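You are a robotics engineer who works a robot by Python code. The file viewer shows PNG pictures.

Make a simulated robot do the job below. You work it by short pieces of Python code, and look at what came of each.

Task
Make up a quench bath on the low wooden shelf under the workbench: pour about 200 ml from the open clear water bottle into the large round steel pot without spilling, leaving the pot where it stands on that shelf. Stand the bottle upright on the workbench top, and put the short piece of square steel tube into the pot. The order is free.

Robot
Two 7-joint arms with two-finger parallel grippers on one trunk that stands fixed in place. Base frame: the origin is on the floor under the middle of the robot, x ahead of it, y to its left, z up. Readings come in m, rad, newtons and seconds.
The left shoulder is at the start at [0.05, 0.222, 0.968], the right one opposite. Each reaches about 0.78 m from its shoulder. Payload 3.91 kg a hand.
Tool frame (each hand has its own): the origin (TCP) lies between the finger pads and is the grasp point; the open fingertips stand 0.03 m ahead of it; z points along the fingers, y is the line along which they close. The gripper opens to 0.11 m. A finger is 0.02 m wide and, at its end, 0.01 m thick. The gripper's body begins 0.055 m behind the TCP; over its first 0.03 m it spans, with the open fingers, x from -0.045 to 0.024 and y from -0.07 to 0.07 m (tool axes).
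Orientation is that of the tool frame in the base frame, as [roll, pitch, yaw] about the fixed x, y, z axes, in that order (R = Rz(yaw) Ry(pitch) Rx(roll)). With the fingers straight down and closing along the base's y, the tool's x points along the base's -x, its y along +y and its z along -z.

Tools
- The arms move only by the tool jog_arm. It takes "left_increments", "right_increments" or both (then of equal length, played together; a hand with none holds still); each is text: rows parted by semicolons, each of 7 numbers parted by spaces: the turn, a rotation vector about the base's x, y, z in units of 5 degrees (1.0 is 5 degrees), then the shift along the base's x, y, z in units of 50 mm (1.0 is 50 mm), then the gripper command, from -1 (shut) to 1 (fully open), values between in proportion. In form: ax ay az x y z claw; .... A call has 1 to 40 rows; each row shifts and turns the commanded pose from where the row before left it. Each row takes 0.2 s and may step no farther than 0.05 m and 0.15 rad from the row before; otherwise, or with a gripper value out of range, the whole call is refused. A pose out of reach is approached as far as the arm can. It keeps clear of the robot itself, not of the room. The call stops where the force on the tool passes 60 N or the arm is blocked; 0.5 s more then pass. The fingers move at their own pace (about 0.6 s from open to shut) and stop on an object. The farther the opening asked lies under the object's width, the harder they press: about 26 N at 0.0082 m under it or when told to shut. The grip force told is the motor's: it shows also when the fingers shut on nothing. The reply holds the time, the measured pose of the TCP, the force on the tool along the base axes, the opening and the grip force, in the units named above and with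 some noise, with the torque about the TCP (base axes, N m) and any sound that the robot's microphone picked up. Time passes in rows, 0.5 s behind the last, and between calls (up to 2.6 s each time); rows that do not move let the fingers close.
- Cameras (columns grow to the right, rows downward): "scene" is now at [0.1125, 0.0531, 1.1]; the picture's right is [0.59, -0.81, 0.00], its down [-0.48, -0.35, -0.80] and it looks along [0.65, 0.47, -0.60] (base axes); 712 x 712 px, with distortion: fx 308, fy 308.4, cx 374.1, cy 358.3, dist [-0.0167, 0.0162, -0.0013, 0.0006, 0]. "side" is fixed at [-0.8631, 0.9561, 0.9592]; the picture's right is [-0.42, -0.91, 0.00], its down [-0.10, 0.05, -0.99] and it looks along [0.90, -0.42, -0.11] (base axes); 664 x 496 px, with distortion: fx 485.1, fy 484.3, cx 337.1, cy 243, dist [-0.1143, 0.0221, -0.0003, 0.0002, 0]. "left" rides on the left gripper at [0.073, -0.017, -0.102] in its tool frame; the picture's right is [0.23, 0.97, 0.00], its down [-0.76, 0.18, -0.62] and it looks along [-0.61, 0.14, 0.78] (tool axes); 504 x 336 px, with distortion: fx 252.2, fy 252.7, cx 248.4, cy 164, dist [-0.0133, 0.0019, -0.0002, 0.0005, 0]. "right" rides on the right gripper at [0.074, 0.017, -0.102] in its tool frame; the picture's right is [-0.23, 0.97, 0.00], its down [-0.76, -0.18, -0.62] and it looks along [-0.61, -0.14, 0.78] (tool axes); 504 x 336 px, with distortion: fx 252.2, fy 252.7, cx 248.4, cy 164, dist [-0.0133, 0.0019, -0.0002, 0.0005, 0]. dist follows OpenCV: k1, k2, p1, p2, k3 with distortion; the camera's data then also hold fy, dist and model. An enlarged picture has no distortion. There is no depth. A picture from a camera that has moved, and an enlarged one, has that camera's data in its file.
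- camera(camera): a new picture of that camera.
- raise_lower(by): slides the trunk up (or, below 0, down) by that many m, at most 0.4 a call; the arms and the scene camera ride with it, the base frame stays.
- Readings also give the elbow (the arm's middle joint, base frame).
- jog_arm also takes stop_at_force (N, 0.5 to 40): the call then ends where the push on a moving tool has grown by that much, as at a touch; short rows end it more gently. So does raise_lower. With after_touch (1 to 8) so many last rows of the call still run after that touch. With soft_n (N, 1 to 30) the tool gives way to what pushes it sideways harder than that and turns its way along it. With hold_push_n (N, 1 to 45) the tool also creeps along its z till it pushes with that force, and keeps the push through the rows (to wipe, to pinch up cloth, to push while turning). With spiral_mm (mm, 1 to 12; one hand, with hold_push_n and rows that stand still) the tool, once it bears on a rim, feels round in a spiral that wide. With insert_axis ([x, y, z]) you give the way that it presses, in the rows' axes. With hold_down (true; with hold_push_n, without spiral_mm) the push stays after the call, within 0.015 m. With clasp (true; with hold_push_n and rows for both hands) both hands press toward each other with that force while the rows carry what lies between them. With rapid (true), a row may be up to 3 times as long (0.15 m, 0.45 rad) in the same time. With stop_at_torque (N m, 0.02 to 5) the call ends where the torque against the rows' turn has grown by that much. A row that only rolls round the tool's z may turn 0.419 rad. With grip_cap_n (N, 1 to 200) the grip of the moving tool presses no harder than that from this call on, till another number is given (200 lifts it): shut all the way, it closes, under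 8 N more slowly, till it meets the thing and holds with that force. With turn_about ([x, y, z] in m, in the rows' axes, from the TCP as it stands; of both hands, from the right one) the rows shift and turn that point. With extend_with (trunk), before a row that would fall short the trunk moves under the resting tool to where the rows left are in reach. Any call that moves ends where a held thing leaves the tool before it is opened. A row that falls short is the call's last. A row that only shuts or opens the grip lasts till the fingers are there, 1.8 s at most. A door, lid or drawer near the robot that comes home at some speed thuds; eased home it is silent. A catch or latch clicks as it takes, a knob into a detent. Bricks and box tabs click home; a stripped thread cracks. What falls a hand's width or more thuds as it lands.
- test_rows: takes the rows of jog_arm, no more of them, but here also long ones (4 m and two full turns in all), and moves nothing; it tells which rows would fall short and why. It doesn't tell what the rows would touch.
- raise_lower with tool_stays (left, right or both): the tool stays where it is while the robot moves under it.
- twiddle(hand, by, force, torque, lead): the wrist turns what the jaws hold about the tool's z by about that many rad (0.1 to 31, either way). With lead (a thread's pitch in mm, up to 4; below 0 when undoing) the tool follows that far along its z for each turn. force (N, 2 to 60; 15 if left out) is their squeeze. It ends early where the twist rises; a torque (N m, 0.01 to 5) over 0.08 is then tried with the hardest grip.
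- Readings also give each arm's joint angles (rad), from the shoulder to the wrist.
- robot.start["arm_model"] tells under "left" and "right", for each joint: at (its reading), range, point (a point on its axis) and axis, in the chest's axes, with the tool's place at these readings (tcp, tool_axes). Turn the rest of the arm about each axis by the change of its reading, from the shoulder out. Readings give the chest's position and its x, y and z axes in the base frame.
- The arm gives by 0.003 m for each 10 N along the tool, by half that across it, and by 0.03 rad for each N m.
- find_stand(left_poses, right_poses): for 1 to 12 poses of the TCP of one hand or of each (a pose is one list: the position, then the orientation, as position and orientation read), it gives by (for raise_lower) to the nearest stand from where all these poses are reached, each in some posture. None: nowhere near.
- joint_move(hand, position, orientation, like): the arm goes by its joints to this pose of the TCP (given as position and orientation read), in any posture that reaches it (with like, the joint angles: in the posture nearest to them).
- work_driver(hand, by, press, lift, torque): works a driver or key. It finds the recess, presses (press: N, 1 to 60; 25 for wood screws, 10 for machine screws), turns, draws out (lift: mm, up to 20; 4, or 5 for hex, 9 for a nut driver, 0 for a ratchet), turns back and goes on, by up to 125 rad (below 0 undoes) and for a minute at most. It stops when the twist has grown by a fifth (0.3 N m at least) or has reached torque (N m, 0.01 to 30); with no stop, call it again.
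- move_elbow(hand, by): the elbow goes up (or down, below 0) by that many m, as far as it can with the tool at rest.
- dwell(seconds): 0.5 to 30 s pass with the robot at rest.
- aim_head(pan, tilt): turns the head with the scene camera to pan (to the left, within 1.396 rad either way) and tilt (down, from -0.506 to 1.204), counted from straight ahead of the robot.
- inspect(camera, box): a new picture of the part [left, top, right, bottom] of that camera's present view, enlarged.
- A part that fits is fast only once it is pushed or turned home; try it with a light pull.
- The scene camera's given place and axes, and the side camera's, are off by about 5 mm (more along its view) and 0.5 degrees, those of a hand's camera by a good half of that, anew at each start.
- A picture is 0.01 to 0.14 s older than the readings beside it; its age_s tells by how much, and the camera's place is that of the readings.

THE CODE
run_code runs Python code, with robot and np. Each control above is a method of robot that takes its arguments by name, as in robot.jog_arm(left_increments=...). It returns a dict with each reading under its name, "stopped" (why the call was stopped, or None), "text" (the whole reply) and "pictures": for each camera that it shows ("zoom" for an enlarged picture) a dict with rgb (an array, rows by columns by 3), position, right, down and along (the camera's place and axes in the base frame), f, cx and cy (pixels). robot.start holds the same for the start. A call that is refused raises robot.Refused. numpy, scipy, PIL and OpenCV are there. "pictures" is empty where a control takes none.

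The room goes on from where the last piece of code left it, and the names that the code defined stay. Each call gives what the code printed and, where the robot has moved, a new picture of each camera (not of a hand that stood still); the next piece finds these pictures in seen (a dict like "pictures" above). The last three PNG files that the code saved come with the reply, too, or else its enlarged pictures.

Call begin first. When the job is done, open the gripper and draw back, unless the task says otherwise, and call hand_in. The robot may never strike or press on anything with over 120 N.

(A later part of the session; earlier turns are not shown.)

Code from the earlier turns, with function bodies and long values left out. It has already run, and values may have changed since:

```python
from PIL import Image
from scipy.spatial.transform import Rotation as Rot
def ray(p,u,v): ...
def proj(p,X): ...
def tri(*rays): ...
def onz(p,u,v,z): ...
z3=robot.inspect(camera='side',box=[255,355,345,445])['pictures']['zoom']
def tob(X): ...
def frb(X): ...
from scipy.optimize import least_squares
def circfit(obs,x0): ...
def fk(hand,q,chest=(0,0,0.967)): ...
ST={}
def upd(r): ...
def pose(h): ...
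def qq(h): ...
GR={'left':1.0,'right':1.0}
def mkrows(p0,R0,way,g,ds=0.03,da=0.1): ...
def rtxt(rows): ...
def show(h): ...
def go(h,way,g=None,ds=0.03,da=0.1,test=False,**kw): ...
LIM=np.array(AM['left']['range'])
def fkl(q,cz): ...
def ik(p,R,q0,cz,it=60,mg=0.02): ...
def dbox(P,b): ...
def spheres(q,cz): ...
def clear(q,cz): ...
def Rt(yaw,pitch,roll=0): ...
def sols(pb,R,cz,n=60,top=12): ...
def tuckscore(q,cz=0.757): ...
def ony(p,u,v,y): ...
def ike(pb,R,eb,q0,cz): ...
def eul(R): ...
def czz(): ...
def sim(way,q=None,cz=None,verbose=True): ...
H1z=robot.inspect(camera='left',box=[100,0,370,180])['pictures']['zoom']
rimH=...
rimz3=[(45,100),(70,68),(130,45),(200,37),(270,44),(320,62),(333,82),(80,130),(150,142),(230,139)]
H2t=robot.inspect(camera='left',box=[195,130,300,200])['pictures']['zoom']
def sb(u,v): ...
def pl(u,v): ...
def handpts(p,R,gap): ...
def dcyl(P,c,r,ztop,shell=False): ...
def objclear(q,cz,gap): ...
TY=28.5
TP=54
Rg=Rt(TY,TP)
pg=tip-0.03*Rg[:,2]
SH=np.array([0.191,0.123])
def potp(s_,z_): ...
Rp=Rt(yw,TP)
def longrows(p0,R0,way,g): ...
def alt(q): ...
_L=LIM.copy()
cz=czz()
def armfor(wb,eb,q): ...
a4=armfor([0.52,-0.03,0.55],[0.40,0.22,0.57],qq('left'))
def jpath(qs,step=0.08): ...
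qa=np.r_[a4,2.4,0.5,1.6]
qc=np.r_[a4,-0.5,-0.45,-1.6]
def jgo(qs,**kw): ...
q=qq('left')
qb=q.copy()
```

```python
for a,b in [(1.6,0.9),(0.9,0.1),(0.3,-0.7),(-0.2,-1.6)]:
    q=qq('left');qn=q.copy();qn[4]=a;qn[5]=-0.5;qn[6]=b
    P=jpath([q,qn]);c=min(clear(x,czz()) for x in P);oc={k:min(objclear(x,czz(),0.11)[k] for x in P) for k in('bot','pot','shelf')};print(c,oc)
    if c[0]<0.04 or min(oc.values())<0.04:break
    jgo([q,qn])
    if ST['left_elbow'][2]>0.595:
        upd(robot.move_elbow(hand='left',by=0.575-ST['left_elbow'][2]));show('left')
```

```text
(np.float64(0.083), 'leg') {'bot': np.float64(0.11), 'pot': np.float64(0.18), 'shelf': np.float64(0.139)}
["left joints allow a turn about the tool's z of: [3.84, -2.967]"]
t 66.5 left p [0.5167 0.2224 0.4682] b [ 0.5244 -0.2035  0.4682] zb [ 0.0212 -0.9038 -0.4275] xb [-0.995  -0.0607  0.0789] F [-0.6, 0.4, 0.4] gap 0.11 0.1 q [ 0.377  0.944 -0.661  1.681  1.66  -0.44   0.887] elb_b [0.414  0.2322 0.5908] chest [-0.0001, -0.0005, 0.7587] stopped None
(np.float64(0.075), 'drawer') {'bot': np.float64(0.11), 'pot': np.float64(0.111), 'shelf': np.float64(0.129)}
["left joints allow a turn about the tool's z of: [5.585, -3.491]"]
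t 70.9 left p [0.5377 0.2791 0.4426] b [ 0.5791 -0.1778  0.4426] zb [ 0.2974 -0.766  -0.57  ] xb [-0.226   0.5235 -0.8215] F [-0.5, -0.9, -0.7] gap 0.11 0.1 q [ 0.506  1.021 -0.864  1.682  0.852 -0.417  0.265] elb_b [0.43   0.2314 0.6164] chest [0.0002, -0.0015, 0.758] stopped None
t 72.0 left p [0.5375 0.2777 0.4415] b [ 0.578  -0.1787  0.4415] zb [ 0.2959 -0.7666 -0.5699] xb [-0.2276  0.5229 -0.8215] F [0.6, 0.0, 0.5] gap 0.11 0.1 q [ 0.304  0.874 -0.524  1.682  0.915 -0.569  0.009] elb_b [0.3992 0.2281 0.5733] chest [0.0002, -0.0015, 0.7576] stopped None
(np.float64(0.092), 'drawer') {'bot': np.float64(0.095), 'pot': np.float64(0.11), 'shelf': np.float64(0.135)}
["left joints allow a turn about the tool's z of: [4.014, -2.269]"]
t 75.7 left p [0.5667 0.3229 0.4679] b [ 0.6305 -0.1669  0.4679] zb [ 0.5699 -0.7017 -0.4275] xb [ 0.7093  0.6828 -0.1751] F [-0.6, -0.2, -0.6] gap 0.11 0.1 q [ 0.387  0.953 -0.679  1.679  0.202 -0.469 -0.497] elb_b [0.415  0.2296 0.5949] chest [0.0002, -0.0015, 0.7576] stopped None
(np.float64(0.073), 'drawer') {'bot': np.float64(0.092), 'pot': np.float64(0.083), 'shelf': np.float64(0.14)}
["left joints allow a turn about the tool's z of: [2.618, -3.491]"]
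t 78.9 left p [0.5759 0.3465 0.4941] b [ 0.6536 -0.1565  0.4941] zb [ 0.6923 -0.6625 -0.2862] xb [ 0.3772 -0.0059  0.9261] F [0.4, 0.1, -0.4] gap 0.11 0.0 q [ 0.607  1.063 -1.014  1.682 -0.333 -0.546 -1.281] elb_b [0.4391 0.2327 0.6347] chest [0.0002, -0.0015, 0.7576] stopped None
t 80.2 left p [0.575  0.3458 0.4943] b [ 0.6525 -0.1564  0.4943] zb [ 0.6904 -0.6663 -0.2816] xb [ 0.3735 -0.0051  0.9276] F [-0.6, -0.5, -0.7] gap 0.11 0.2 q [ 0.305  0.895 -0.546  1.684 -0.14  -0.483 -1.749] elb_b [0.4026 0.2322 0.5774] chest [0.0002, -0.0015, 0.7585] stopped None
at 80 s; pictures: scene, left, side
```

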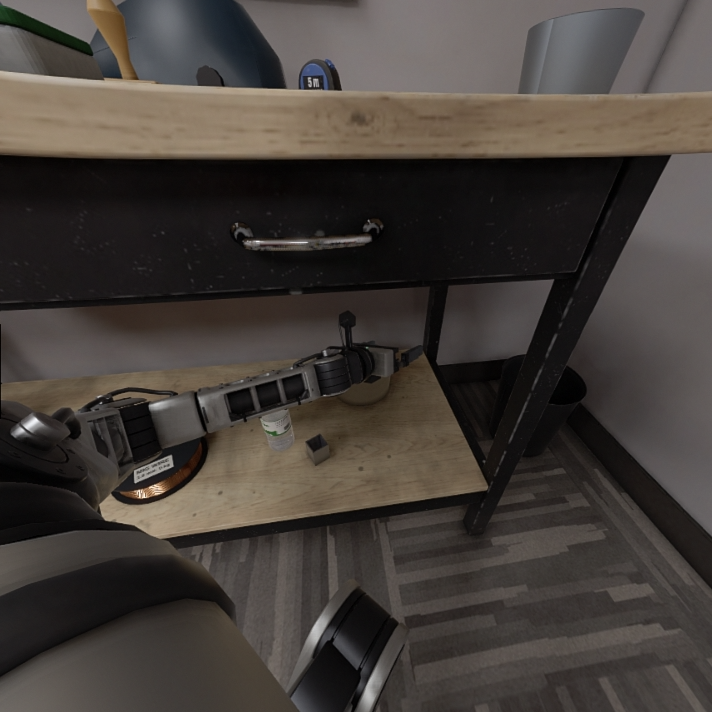

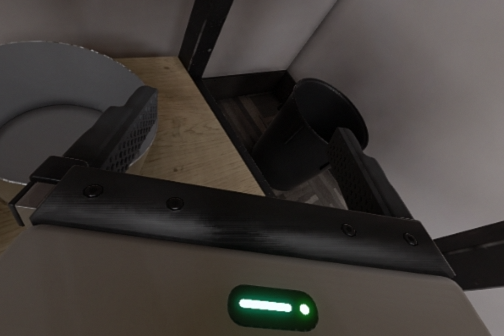

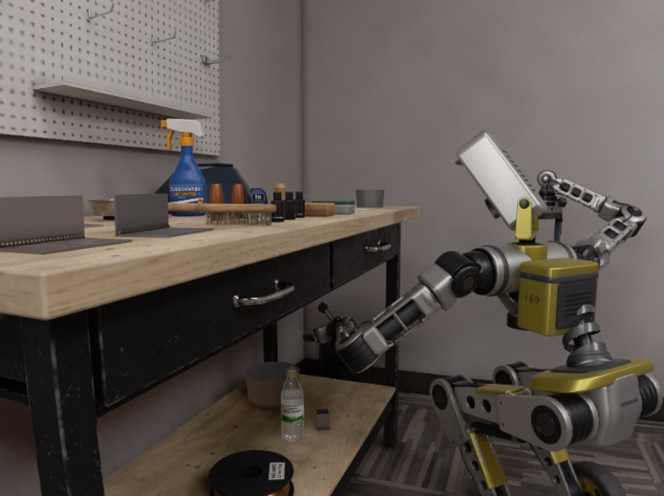

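```python
way=[(potp(0.56,0.46),Rt(-25,45)),(potp(0.60,0.42),Rp),(potp(0.628,0.40),Rp),(potp(0.628,0.335),Rp)]
sim(way);go('left',way,test=True)
go('left',way[:2],g=0.1)
H3=robot.camera(camera='left')['pictures']['left']
Image.fromarray(H3['rgb']).resize((1008,672),Image.LANCZOS).save('h3.png')
```

```text
True (np.float64(0.026), 'drawer') (np.float64(0.026), 'drawer') [ 0.67  1.07 -0.86  1.5   0.58 -0.85 -2.22] [0.4458 0.2284 0.6434]
True (np.float64(0.03), 'drawer') (np.float64(0.035), 'drawer') [ 0.83  0.85 -0.9   1.09  0.74 -0.9  -2.44] [0.4563 0.1622 0.6269]
True (np.float64(0.037), 'drawer') (np.float64(0.038), 'drawer') [ 0.9   0.72 -0.91  0.8   0.78 -0.79 -2.59] [0.4572 0.1203 0.6231]
True (np.float64(0.043), 'drawer') (np.float64(0.047), 'shelf') [ 0.92  0.53 -0.9   0.39  0.86 -0.57 -2.8 ] [0.4428 0.0669 0.6082]
every row is in reach
["left joints allow a turn about the tool's z of: [0.698, -6.283]"]
t 82.3 left p [0.5974 0.4669 0.4193] b [ 0.7534 -0.0857  0.4193] zb [ 0.548  -0.2027 -0.8115] xb [ 0.7599 -0.2849  0.5843] F [0.3, 0.0, 0.3] gap 0.0605 0.0 q [ 0.831  0.848 -0.899  1.084  0.738 -0.899 -2.45 ] elb_b [0.4557 0.1603 0.6272] chest [0.0002, -0.0015, 0.7575] stopped None
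at 82 s; pictures: scene, left, side, h3.png
```

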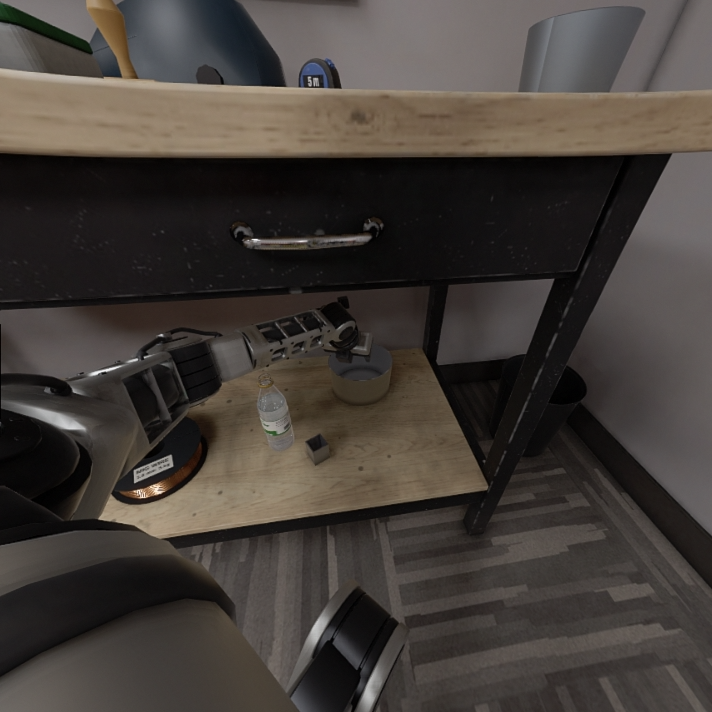

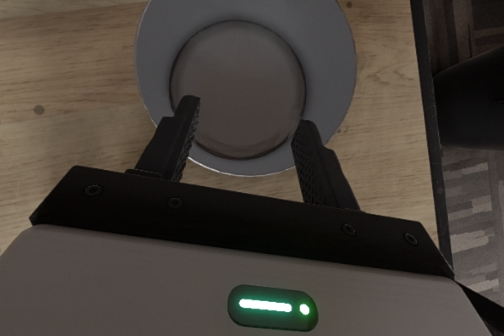

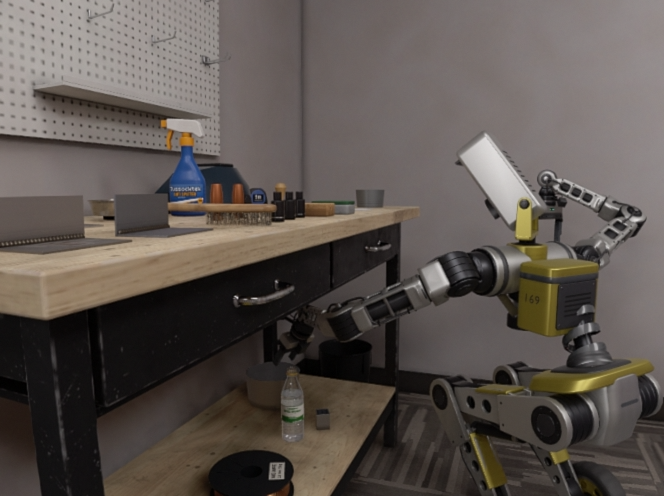

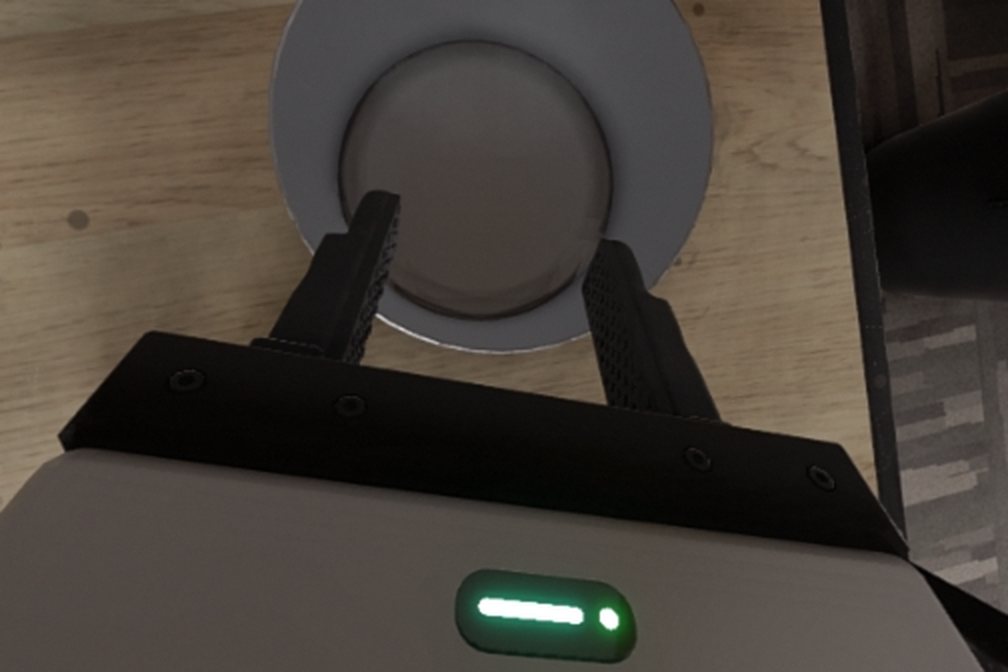

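```python
rim3=[(u_/2-.25,v_/2-.25) for u_,v_ in [(299,3),(275,60),(271,120),(283,190),(305,243),(385,321),(440,345),(500,353),(560,346),(660,278),(695,215),(713,130),(704,60),(675,3)]]
fl3=[(u_/2-.25,v_/2-.25) for u_,v_ in [(339,175),(360,100),(410,55),(475,40),(545,60),(595,115),(613,185),(560,293),(480,320),(420,305)]]
for obs in ([(H3,rim3),(H1z,rimH)],[(H3,rim3),(z3,rimz3)],[(H3,rim3),(H1z,rimH),(z3,rimz3)]):
    x,e=circfit(obs,[0.62,0.49,0.35,0.09]);print('pot rim',tob(x[:3]),x[3],e)
f=lambda x:[np.hypot(*(onz(H3,*uv,0.259)[:2]-x[:2]))-x[2] for uv in fl3]
s=least_squares(f,[0.65,0.5,0.09]);print('floor',tob([*s.x[:2],0.259]),s.x[2])
_=robot.inspect(camera='side',box=[225,295,375,415])
_=robot.inspect(camera='scene',box=[290,290,410,410])
```

```text
pot rim [ 0.8213 -0.1088  0.3465] 0.08846062914332688 0.0033890113172848346
pot rim [ 0.8172 -0.1081  0.3518] 0.08678222496059297 0.007722493024413218
pot rim [ 0.8166 -0.1088  0.3513] 0.08727530182125909 0.006835451273998067
floor [ 0.8197 -0.1071  0.259 ] 0.0770299823216906
at 82 s; pictures: 076_zoom.png, 077_zoom.png
```

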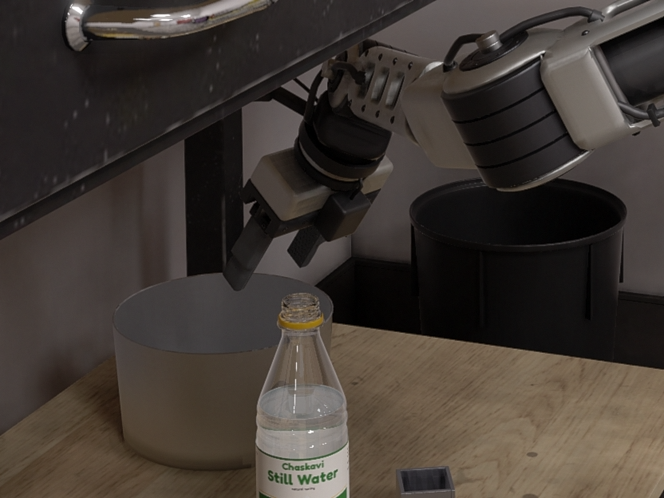

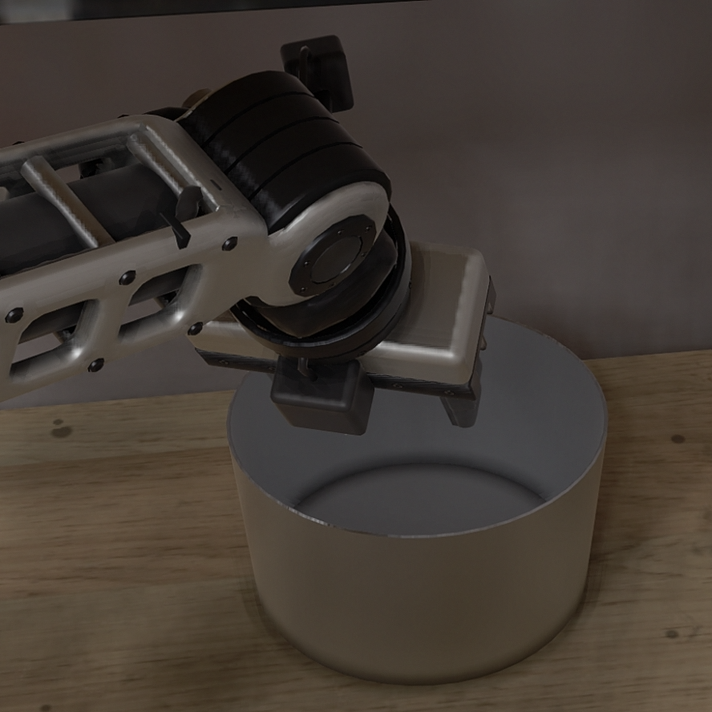

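```python
POT=np.array([0.819,-0.108]);PR=0.088;PZ=0.350
dv=POT-SH;D=np.linalg.norm(dv);u=dv/D;yw=np.degrees(np.arctan2(u[1],u[0]));TP=52;Rp=Rt(yw,TP)
def check(way,gap,q=None):
    q=qq('left') if q is None else q;cz=czz();p0,R0,_,_=fkl(q,cz);worst={};oks=True;cl=[]
    for p1,R1 in way:
        rv=Rot.from_matrix(R1@R0.T).as_rotvec();n=max(1,int(np.ceil(max(np.linalg.norm(p1-p0)/0.02,np.linalg.norm(rv)/0.08))))
        for i in range(1,n+1):
            q,ok=ik(p0+(p1-p0)*i/n,Rot.from_rotvec(rv*i/n).as_matrix()@R0,q,cz);cl.append(clear(q,cz));oks&=ok
            for k,v in objclear(q,cz,gap).items():worst[k]=float(min(worst.get(k,9),v))
        p0,R0=p1,R1
    print('check',oks,min(cl),worst,np.round(q,2),tob(fkl(q,cz)[2][3]));return oks,min(cl)[0],worst
Rg=Rt(TY,TP);tip=frb([0.580,0.022,0.305-0.014])+0.006*Rt(TY,0)[:,2];pg=tip-0.03*Rg[:,2];print('grasp tcp',tob(pg))
upd(robot.move_elbow(hand='left',by=-0.03));show('left')
way=[(frb([0.62,-0.07,0.43]),Rt(-5,TP)),(frb([0.55,-0.01,0.40]),Rg),(pg-0.055*Rg[:,2],Rg)]
ok,c,w=check(way,0.07)
if ok and c>0.03 and min(w.values())>0.025:
    go('left',way,g=0.27)
    H4=robot.camera(camera='left')['pictures']['left']
    H4z=robot.inspect(camera='left',box=[150,60,360,200])['pictures']['zoom']
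```

```text
grasp tcp [0.569  0.016  0.3146]
t 83.2 left p [0.5969 0.467  0.4191] b [ 0.7531 -0.0853  0.4191] zb [ 0.5487 -0.2008 -0.8115] xb [ 0.7599 -0.2849  0.5843] F [0.0, -0.1, -0.5] gap 0.0605 0.0 q [ 0.709  0.759 -0.607  1.084  0.604 -0.976 -2.569] elb_b [0.4434 0.1512 0.6016] chest [0.0002, -0.0015, 0.7583] stopped None
check True (np.float64(0.065), 'drawer') {'bot': 0.07, 'pot': 0.041, 'shelf': 0.072} [ 0.15  0.72 -0.56  1.81  0.05 -1.71 -1.33] [0.3612 0.2216 0.5335]
["left joints allow a turn about the tool's z of: [2.094, -1.571]"]
t 86.6 left p [0.3862 0.3797 0.3593] b [0.5416 0.0001 0.3593] zb [ 0.5456  0.2867 -0.7875] xb [0.6914 0.3771 0.6163] F [0.4, 0.0, -0.2] gap 0.0697 0.0 q [ 0.152  0.73  -0.555  1.815  0.051 -1.705 -1.326] elb_b [0.3619 0.2238 0.5331] chest [0.0002, -0.0015, 0.7578] stopped None
at 87 s; pictures: scene, left, side, 081_zoom.png
```

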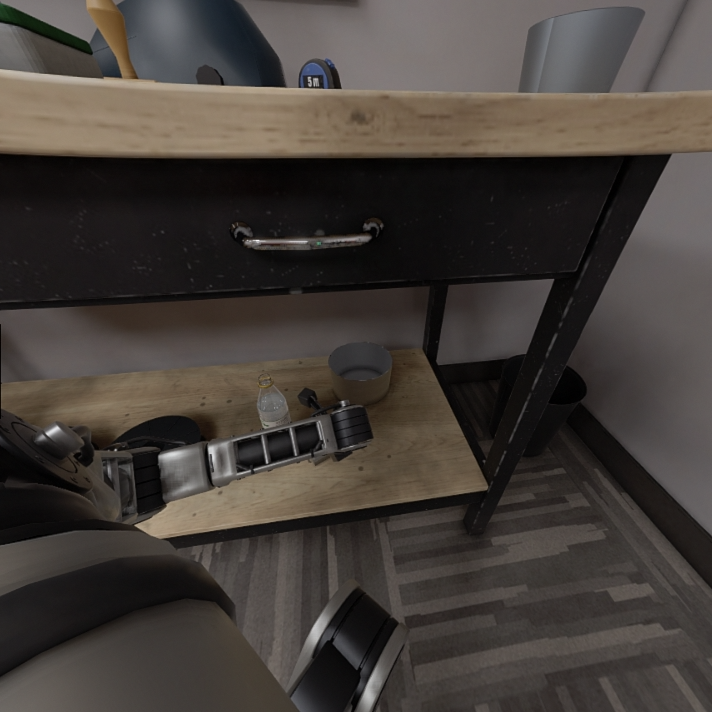

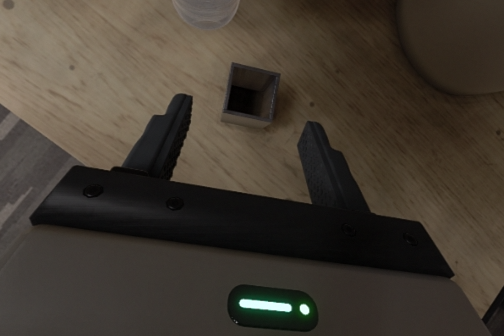

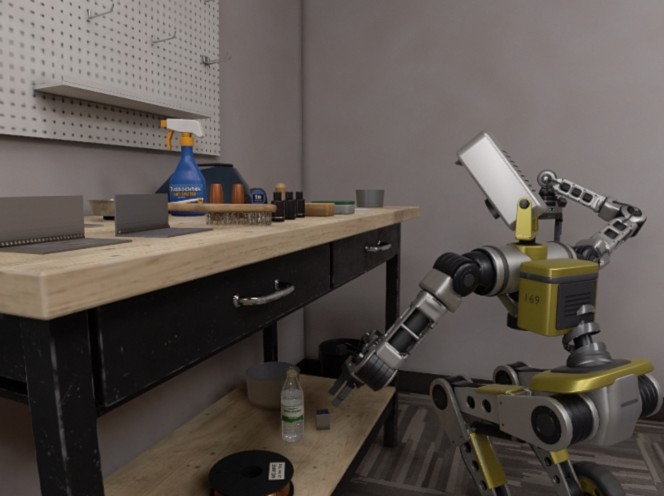

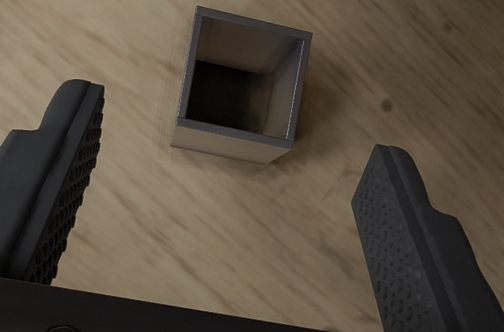

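```python
tc=[]
for h,h4 in [((290,173),(196,6)),((407,443),(176,125)),((691,358),(293,149)),((567,101),(313,33))]:
    X,e=tri(ray(H2t,h[0]/2-.25,h[1]/2-.25),ray(H4z,*h4));tc.append(X);print(tob(X),e, tob(onz(H4z,*h4,0.304)))
tc=np.array(tc);print('centre',tob(tc.mean(0)),[round(np.linalg.norm(tc[i]-tc[i-1]),4) for i in range(4)],[round(np.degrees(np.arctan2(*tob(tc[i]-tc[i-1])[1::-1])),1) for i in range(4)])
p,R=pose('left')
print(proj(H4z,[p+R@np.array([x,y,0.03]) for y in(-0.035,0.035) for x in(0.01,-0.01)]))
zs=robot.inspect(camera='side',box=[275,350,395,440])['pictures']['zoom']
print(proj(zs,[p+R@np.array([x,y,0.03]) for y in(-0.045,0.045) for x in(0.01,-0.01)]),proj(zs,tc))
```

```text
[0.5896 0.0457 0.3038] [0.001, 0.001] [0.5889 0.0449 0.304 ]
[0.5581 0.028  0.302 ] [0.0005, 0.0005] [0.5575 0.0274 0.304 ]
[ 0.575  -0.0043  0.304 ] [0.0002, 0.0002] [ 0.5749 -0.0045  0.304 ]
[0.6057 0.0137 0.3071] [0.0008, 0.0008] [0.6065 0.013  0.304 ]
centre [0.5821 0.0208 0.3043] [np.float64(0.036), np.float64(0.0362), np.float64(0.0365), np.float64(0.0357)] [np.float64(116.6), np.float64(-150.6), np.float64(-62.3), np.float64(30.3)]
[[104.3413  81.6748]
 [ 96.9591 155.5458]
 [388.5221 143.3199]
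 [359.9617 207.9785]]
[[302.2027 303.7501]
 [331.2071 323.8185]
 [283.8387 233.2347]
 [311.1481 252.2669]] [[228.5105 351.4759]
 [293.9385 349.9309]
 [287.256  316.9583]
 [224.6797 316.4442]]
at 87 s; pictures: 083_zoom.png
```

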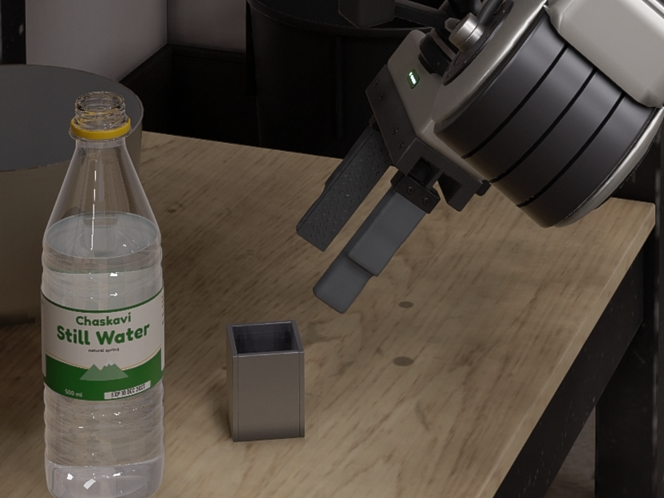

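```python
tip=frb([0.583,0.021,0.299-0.014])+0.005*Rt(TY,0)[:,2];pg=tip-0.03*Rg[:,2];print('grasp tcp',tob(pg))
go('left',[(pg,Rg)],ds=0.01,stop_at_force=5)
zs=robot.inspect(camera='side',box=[275,360,375,435])['pictures']['zoom']
_=robot.inspect(camera='left',box=[150,60,360,200])
```

```text
grasp tcp [0.5712 0.0146 0.3086]
["left joints allow a turn about the tool's z of: [2.094, -1.571]"]
t 89.5 left p [0.3971 0.41   0.3092] b [0.5706 0.0141 0.3092] zb [ 0.5427  0.2985 -0.7851] xb [0.6888 0.3766 0.6194] F [0.1, 0.4, 0.0] gap 0.0697 0.0 q [ 0.169  0.705 -0.576  1.583  0.033 -1.51  -1.328] elb_b [0.362  0.2164 0.5316] chest [0.0002, -0.0015, 0.7578] stopped None
at 89 s; pictures: scene, left, side, 085_zoom.png, 086_zoom.png
```

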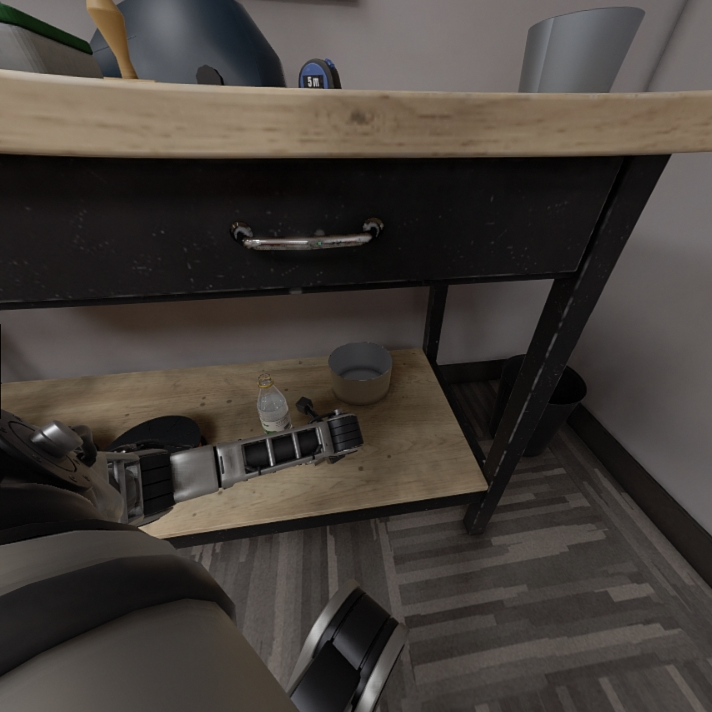

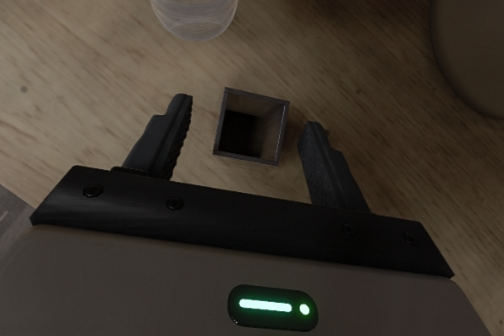

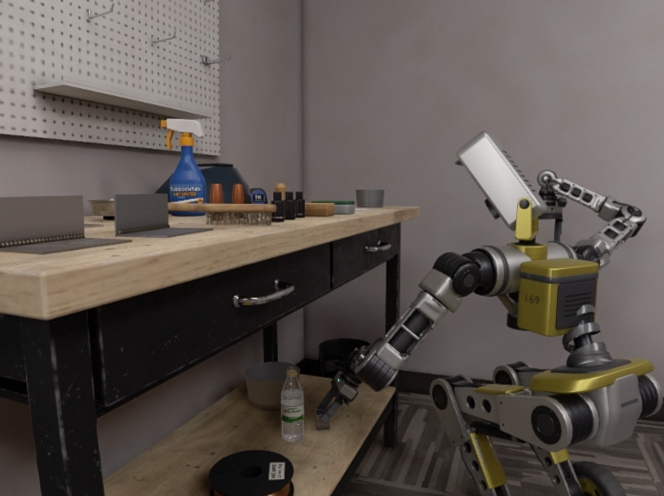

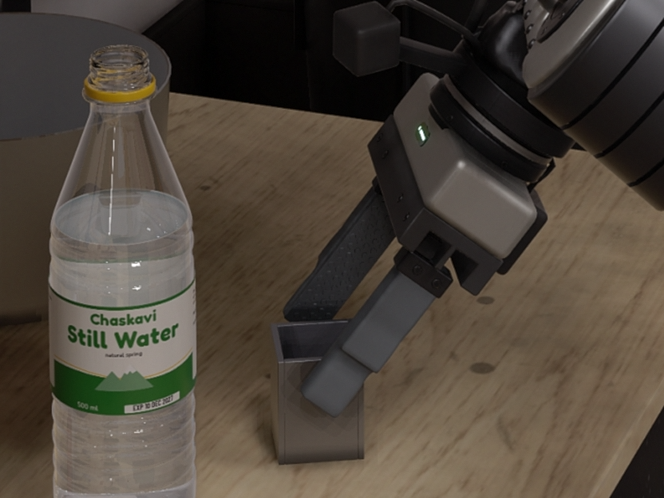

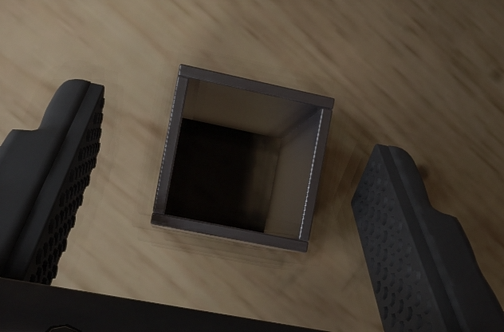

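```python
p,R=pose('left')
pg2=pg+[0,0,-0.004]+0.0015*Rg[:,1]
go('left',[(pg2,Rg)],ds=0.01,stop_at_force=5)
def grip(g,n=4,**kw):
    GR['left']=g
    r=upd(robot.jog_arm(left_increments='; '.join(['0 0 0 0 0 0 %.4f'%g]*n),**kw));show('left');return r
grip(-1,5)
PGT=pose('left')
go('left',[(pg2+[0,0,0.04],Rg)],ds=0.012)
zs=robot.inspect(camera='side',box=[275,360,375,435])['pictures']['zoom']
```

```text
["left joints allow a turn about the tool's z of: [2.094, -1.571]"]
t 90.1 left p [0.3983 0.4115 0.3043] b [0.5725 0.0143 0.3043] zb [ 0.5349  0.2931 -0.7924] xb [0.6953 0.3801 0.61  ] F [0.4, 0.2, 0.1] gap 0.0697 0.1 q [ 0.173  0.698 -0.576  1.562  0.042 -1.491 -1.332] elb_b [0.3604 0.2145 0.5272] chest [0.0002, -0.0015, 0.7578] stopped None
t 91.8 left p [0.3985 0.4114 0.3042] b [0.5726 0.0141 0.3042] zb [ 0.5344  0.294  -0.7924] xb [0.6953 0.3801 0.61  ] F [0.3, -0.8, 0.1] gap 0.0397 26.7 q [ 0.173  0.698 -0.576  1.562  0.04  -1.491 -1.333] elb_b [0.3604 0.2145 0.5272] chest [0.0002, -0.0015, 0.7578] stopped None
["left joints allow a turn about the tool's z of: [2.094, -1.745]"]
t 93.0 left p [0.3981 0.4109 0.344 ] b [0.5719 0.014  0.344 ] zb [ 0.5408  0.2972 -0.7869] xb [0.6912 0.3761 0.6171] F [-0.7, -0.5, -2.2] gap 0.0397 25.8 q [ 0.173  0.752 -0.546  1.698  0.08  -1.604 -1.354] elb_b [0.3676 0.2274 0.5404] chest [0.0002, -0.0015, 0.7578] stopped None
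at 93 s; pictures: scene, left, side, 091_zoom.png
```

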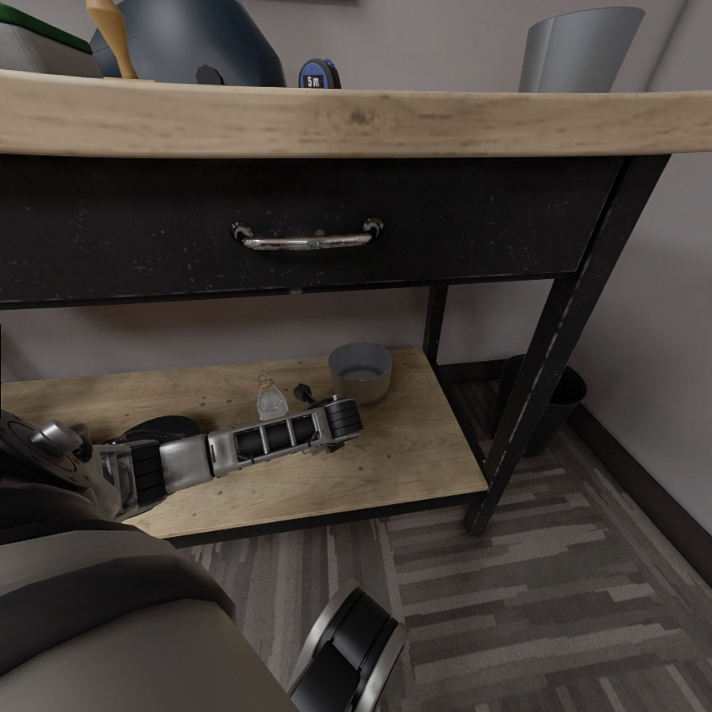

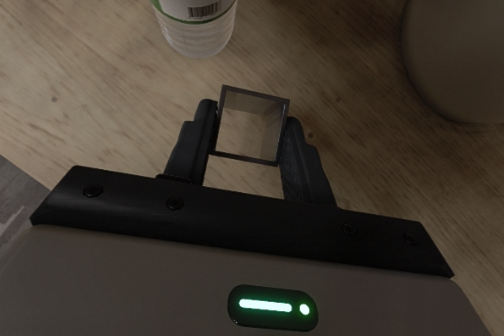

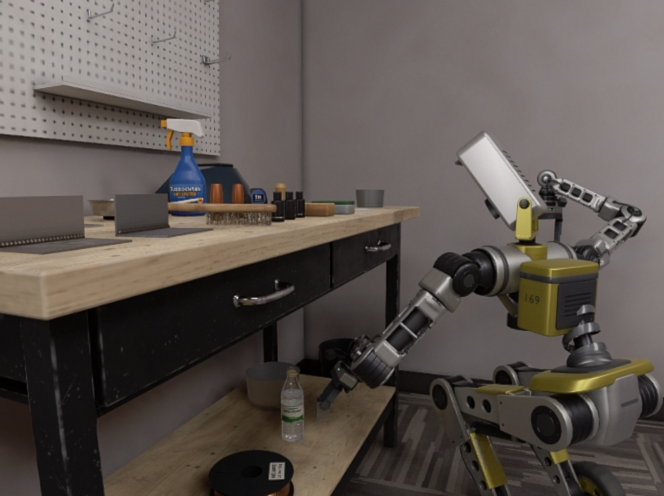

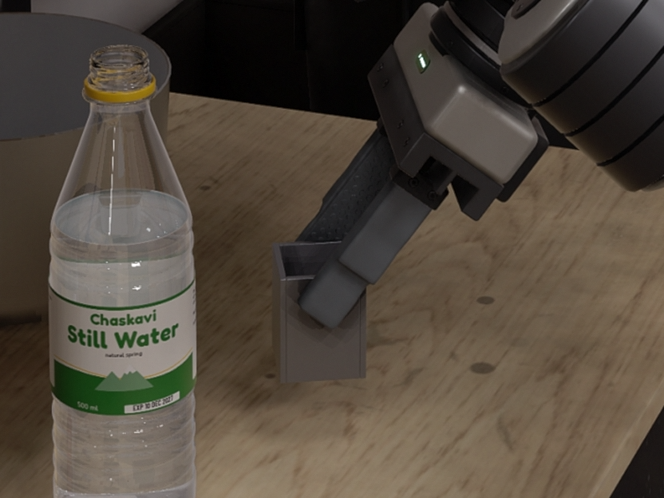

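```python
PZ=0.348
pG,RG=PGT
tubeL=np.array([RG.T@(frb([0.584,0.0205,z])+a*0.02*Rt(TY,0)[:,2]+b*0.02*Rt(TY,0)[:,1]-pG) for z in(0.25,0.275,0.30) for a in(-1,1) for b in(-1,1)])
def hand2(gap):
    L=[]
    for x in np.linspace(-0.024,0.024,7):
        for y in np.linspace(-0.065,0.065,27):
            for z in(-0.055,-0.065):L.append((x,y,z))
    for x in np.linspace(-0.045,-0.024,5):
        for y in np.linspace(-0.02,0.02,5):
            for z in(-0.055,-0.065,-0.08):L.append((x,y,z))
    for s in(-1,1):
        for z in np.linspace(-0.055,0.03,35):
            th=0.01 if z>0.008 else 0.018;w=0.01 if z>0.008 else 0.012
            for x in(-w,0,w):
                for y in(gap/2,gap/2+th):L.append((x,s*y,z))
    return np.array(L)
HL=hand2(0.05);S3=np.r_[frb([*SH,0])[:2],czz()]
best=[]
for th in range(44,66,2):
    R=Rt(yw,th);b=None
    for z in np.arange(0.305,0.35,0.001):
        for s in np.arange(0.60,0.66,0.001):
            p=potp(s,z);wd=np.linalg.norm(p-0.19*R[:,2]-S3)
            if wd>0.5835:continue
            c=dcyl(tob(p+HL@R.T),POT,PR,PZ,True).min();Tb=tob(p+tubeL@R.T);ct=0.080-np.hypot(*(Tb[:,:2]-POT).T).max()
            if c>0.005 and ct>0.003:b=(th,round(s,3),round(z,3),round(c,4),round(ct,4),round(Tb[:,2].min(),4),round(Tb[:,2].mean(),4));break
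        if b:break
    print(b)
```

```text
(44, np.float64(0.634), np.float64(0.332), np.float64(0.005), np.float64(0.034), np.float64(0.2774), np.float64(0.305))
(46, np.float64(0.634), np.float64(0.33), np.float64(0.0051), np.float64(0.0339), np.float64(0.2753), np.float64(0.3024))
(48, np.float64(0.634), np.float64(0.328), np.float64(0.0051), np.float64(0.0337), np.float64(0.2734), np.float64(0.2999))
(50, np.float64(0.631), np.float64(0.329), np.float64(0.005), np.float64(0.0309), np.float64(0.2745), np.float64(0.3004))
(52, np.float64(0.629), np.float64(0.33), np.float64(0.0053), np.float64(0.0289), np.float64(0.2757), np.float64(0.3009))
(54, np.float64(0.627), np.float64(0.331), np.float64(0.0055), np.float64(0.0256), np.float64(0.2759), np.float64(0.3014))
(56, np.float64(0.624), np.float64(0.333), np.float64(0.0053), np.float64(0.021), np.float64(0.2768), np.float64(0.303))
(58, np.float64(0.622), np.float64(0.335), np.float64(0.0057), np.float64(0.0174), np.float64(0.2778), np.float64(0.3047))
(60, np.float64(0.619), np.float64(0.338), np.float64(0.0056), np.float64(0.0128), np.float64(0.2799), np.float64(0.3073))
(62, np.float64(0.616), np.float64(0.341), np.float64(0.005), np.float64(0.0081), np.float64(0.282), np.float64(0.31))
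(64, np.float64(0.614), np.float64(0.345), np.float64(0.0055), np.float64(0.0045), np.float64(0.2852), np.float64(0.3138))
at 93 s; pictures: none, as the robot has not moved
```

```python
Rp=Rt(yw,51)
way=[(frb([0.575,-0.02,0.41]),Rt(20,52)),(frb([0.65,-0.06,0.435]),Rt(-10,51)),(potp(0.63,0.43),Rp)]
ok,c,w=check(way,0.04);go('left',way+[(potp(0.63,0.33),Rp)],test=True)
if ok and c>0.025 and min(w.values())>0.025:
    go('left',way,ds=0.02)
```

```text
check True (np.float64(0.052), 'drawer') {'bot': 0.053, 'pot': 0.055, 'shelf': 0.075} [ 0.8   0.71 -0.63  0.93  0.6  -0.89 -2.62] [0.4491 0.1303 0.6078]
every row is in reach
["left joints allow a turn about the tool's z of: [0.524, -6.283]"]
t 96.9 left p [0.6234 0.4778 0.4312] b [ 0.7795 -0.0962  0.4312] zb [ 0.5938 -0.2185 -0.7744] xb [ 0.7257 -0.2704  0.6327] F [-0.6, 0.6, -1.8] gap 0.0397 26.2 q [ 0.801  0.717 -0.642  0.949  0.599 -0.892 -2.615] elb_b [0.4503 0.134  0.6087] chest [0.0003, -0.0014, 0.7581] stopped None
at 97 s; pictures: scene, left, side
```

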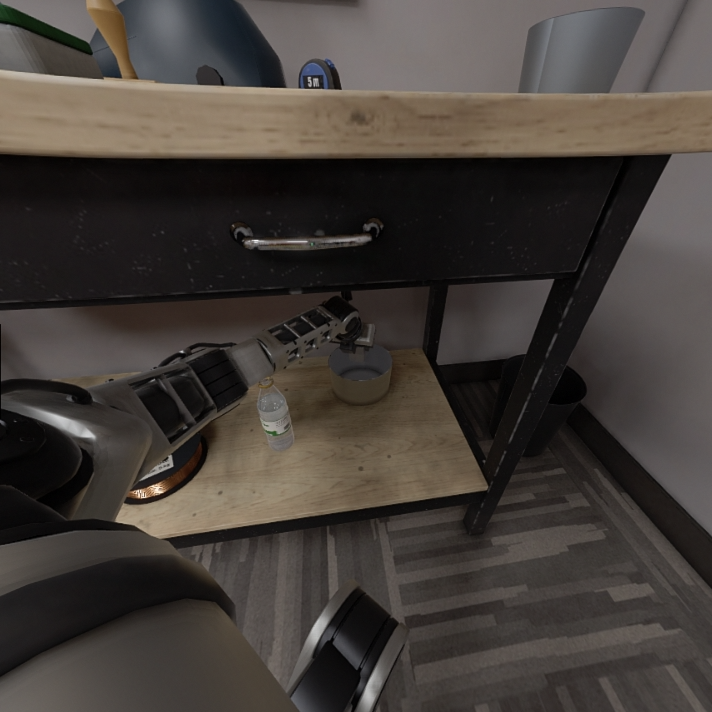

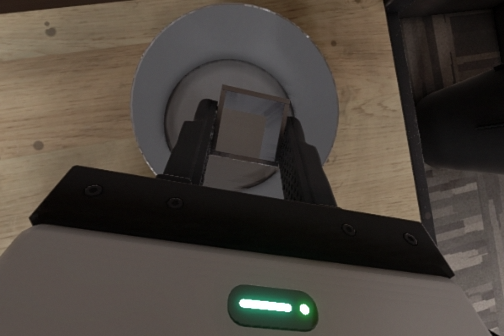

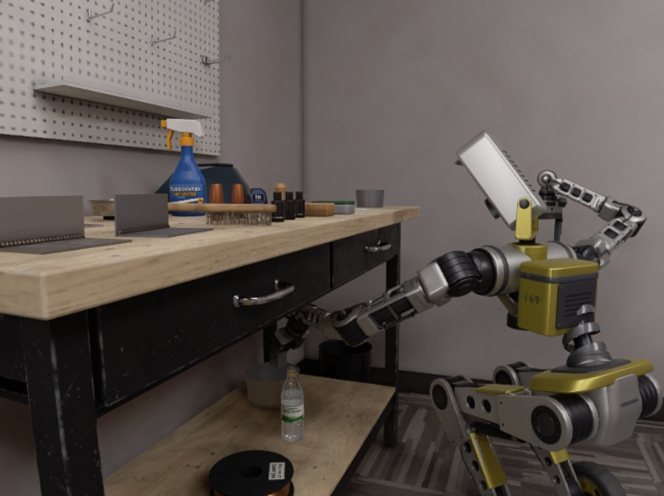

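```python
go('left',[(potp(0.63,0.345),Rp)],ds=0.008,stop_at_force=3)
_=robot.inspect(camera='scene',box=[305,305,415,415])
_=robot.inspect(camera='side',box=[225,330,335,412])
```

```text
["left joints allow a turn about the tool's z of: [0.349, -6.283]"]
t 100.8 left p [0.6243 0.4824 0.345 ] b [ 0.7834 -0.0935  0.345 ] zb [ 0.5863 -0.2184 -0.7801] xb [ 0.7313 -0.2716  0.6257] F [0.0, 0.5, -2.2] gap 0.0397 26.2 q [ 0.838  0.546 -0.668  0.524  0.635 -0.606 -2.763] elb_b [0.4381 0.0827 0.5952] chest [0.0003, -0.0014, 0.7581] stopped None
at 101 s; pictures: scene, left, side, 097_zoom.png, 098_zoom.png
```

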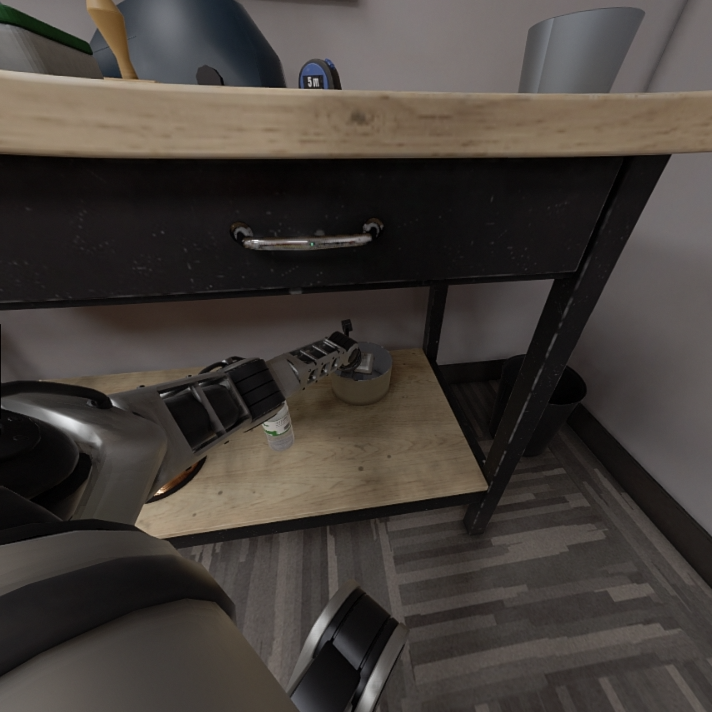

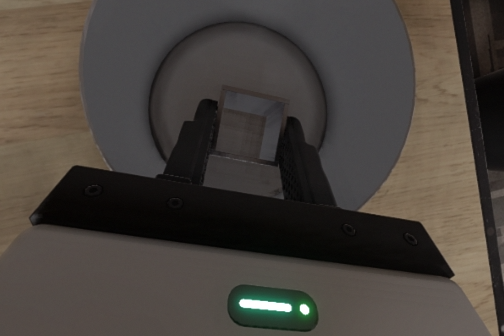

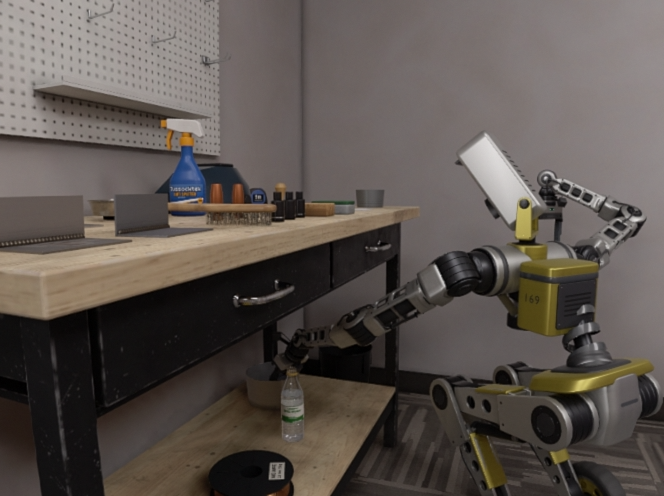

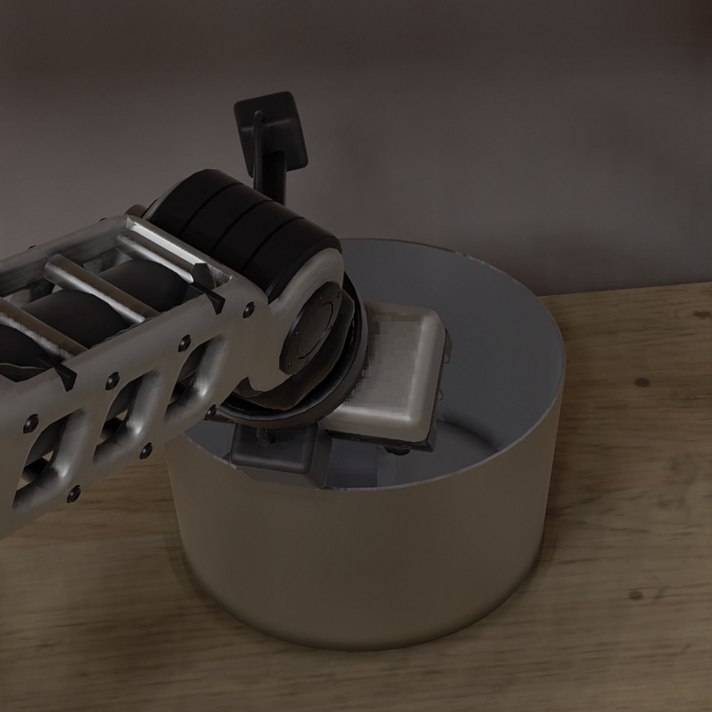

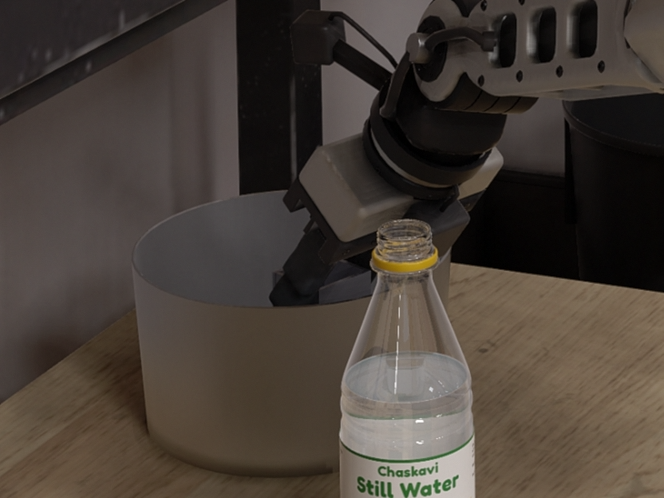

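```python
go('left',[(potp(0.631,0.329),Rt(yw,50.5))],ds=0.003,stop_at_force=2.5)
r=upd(robot.dwell(seconds=1));print(r['left_force'])
go('left',[(potp(0.632,0.324),Rt(yw,50))],ds=0.003,test=True)
_=robot.inspect(camera='scene',box=[305,305,415,415])
_=robot.inspect(camera='side',box=[225,330,335,412])
```

```text
["left joints allow a turn about the tool's z of: [0.175, -6.283]"]
t 102.5 left p [0.6258 0.4805 0.3288] b [ 0.7831 -0.0959  0.3288] zb [ 0.5985 -0.2212 -0.77  ] xb [ 0.7249 -0.2594  0.6381] F [-0.1, -0.1, -1.2] gap 0.0397 25.8 q [ 0.867  0.485 -0.667  0.377  0.651 -0.508 -2.808] elb_b [0.4309 0.0637 0.5972] chest [0.0003, -0.0014, 0.7581] stopped None
[-0.5, 0.0, -0.9]
every row is in reach
at 104 s; pictures: scene, left, side, 103_zoom.png, 104_zoom.png
```

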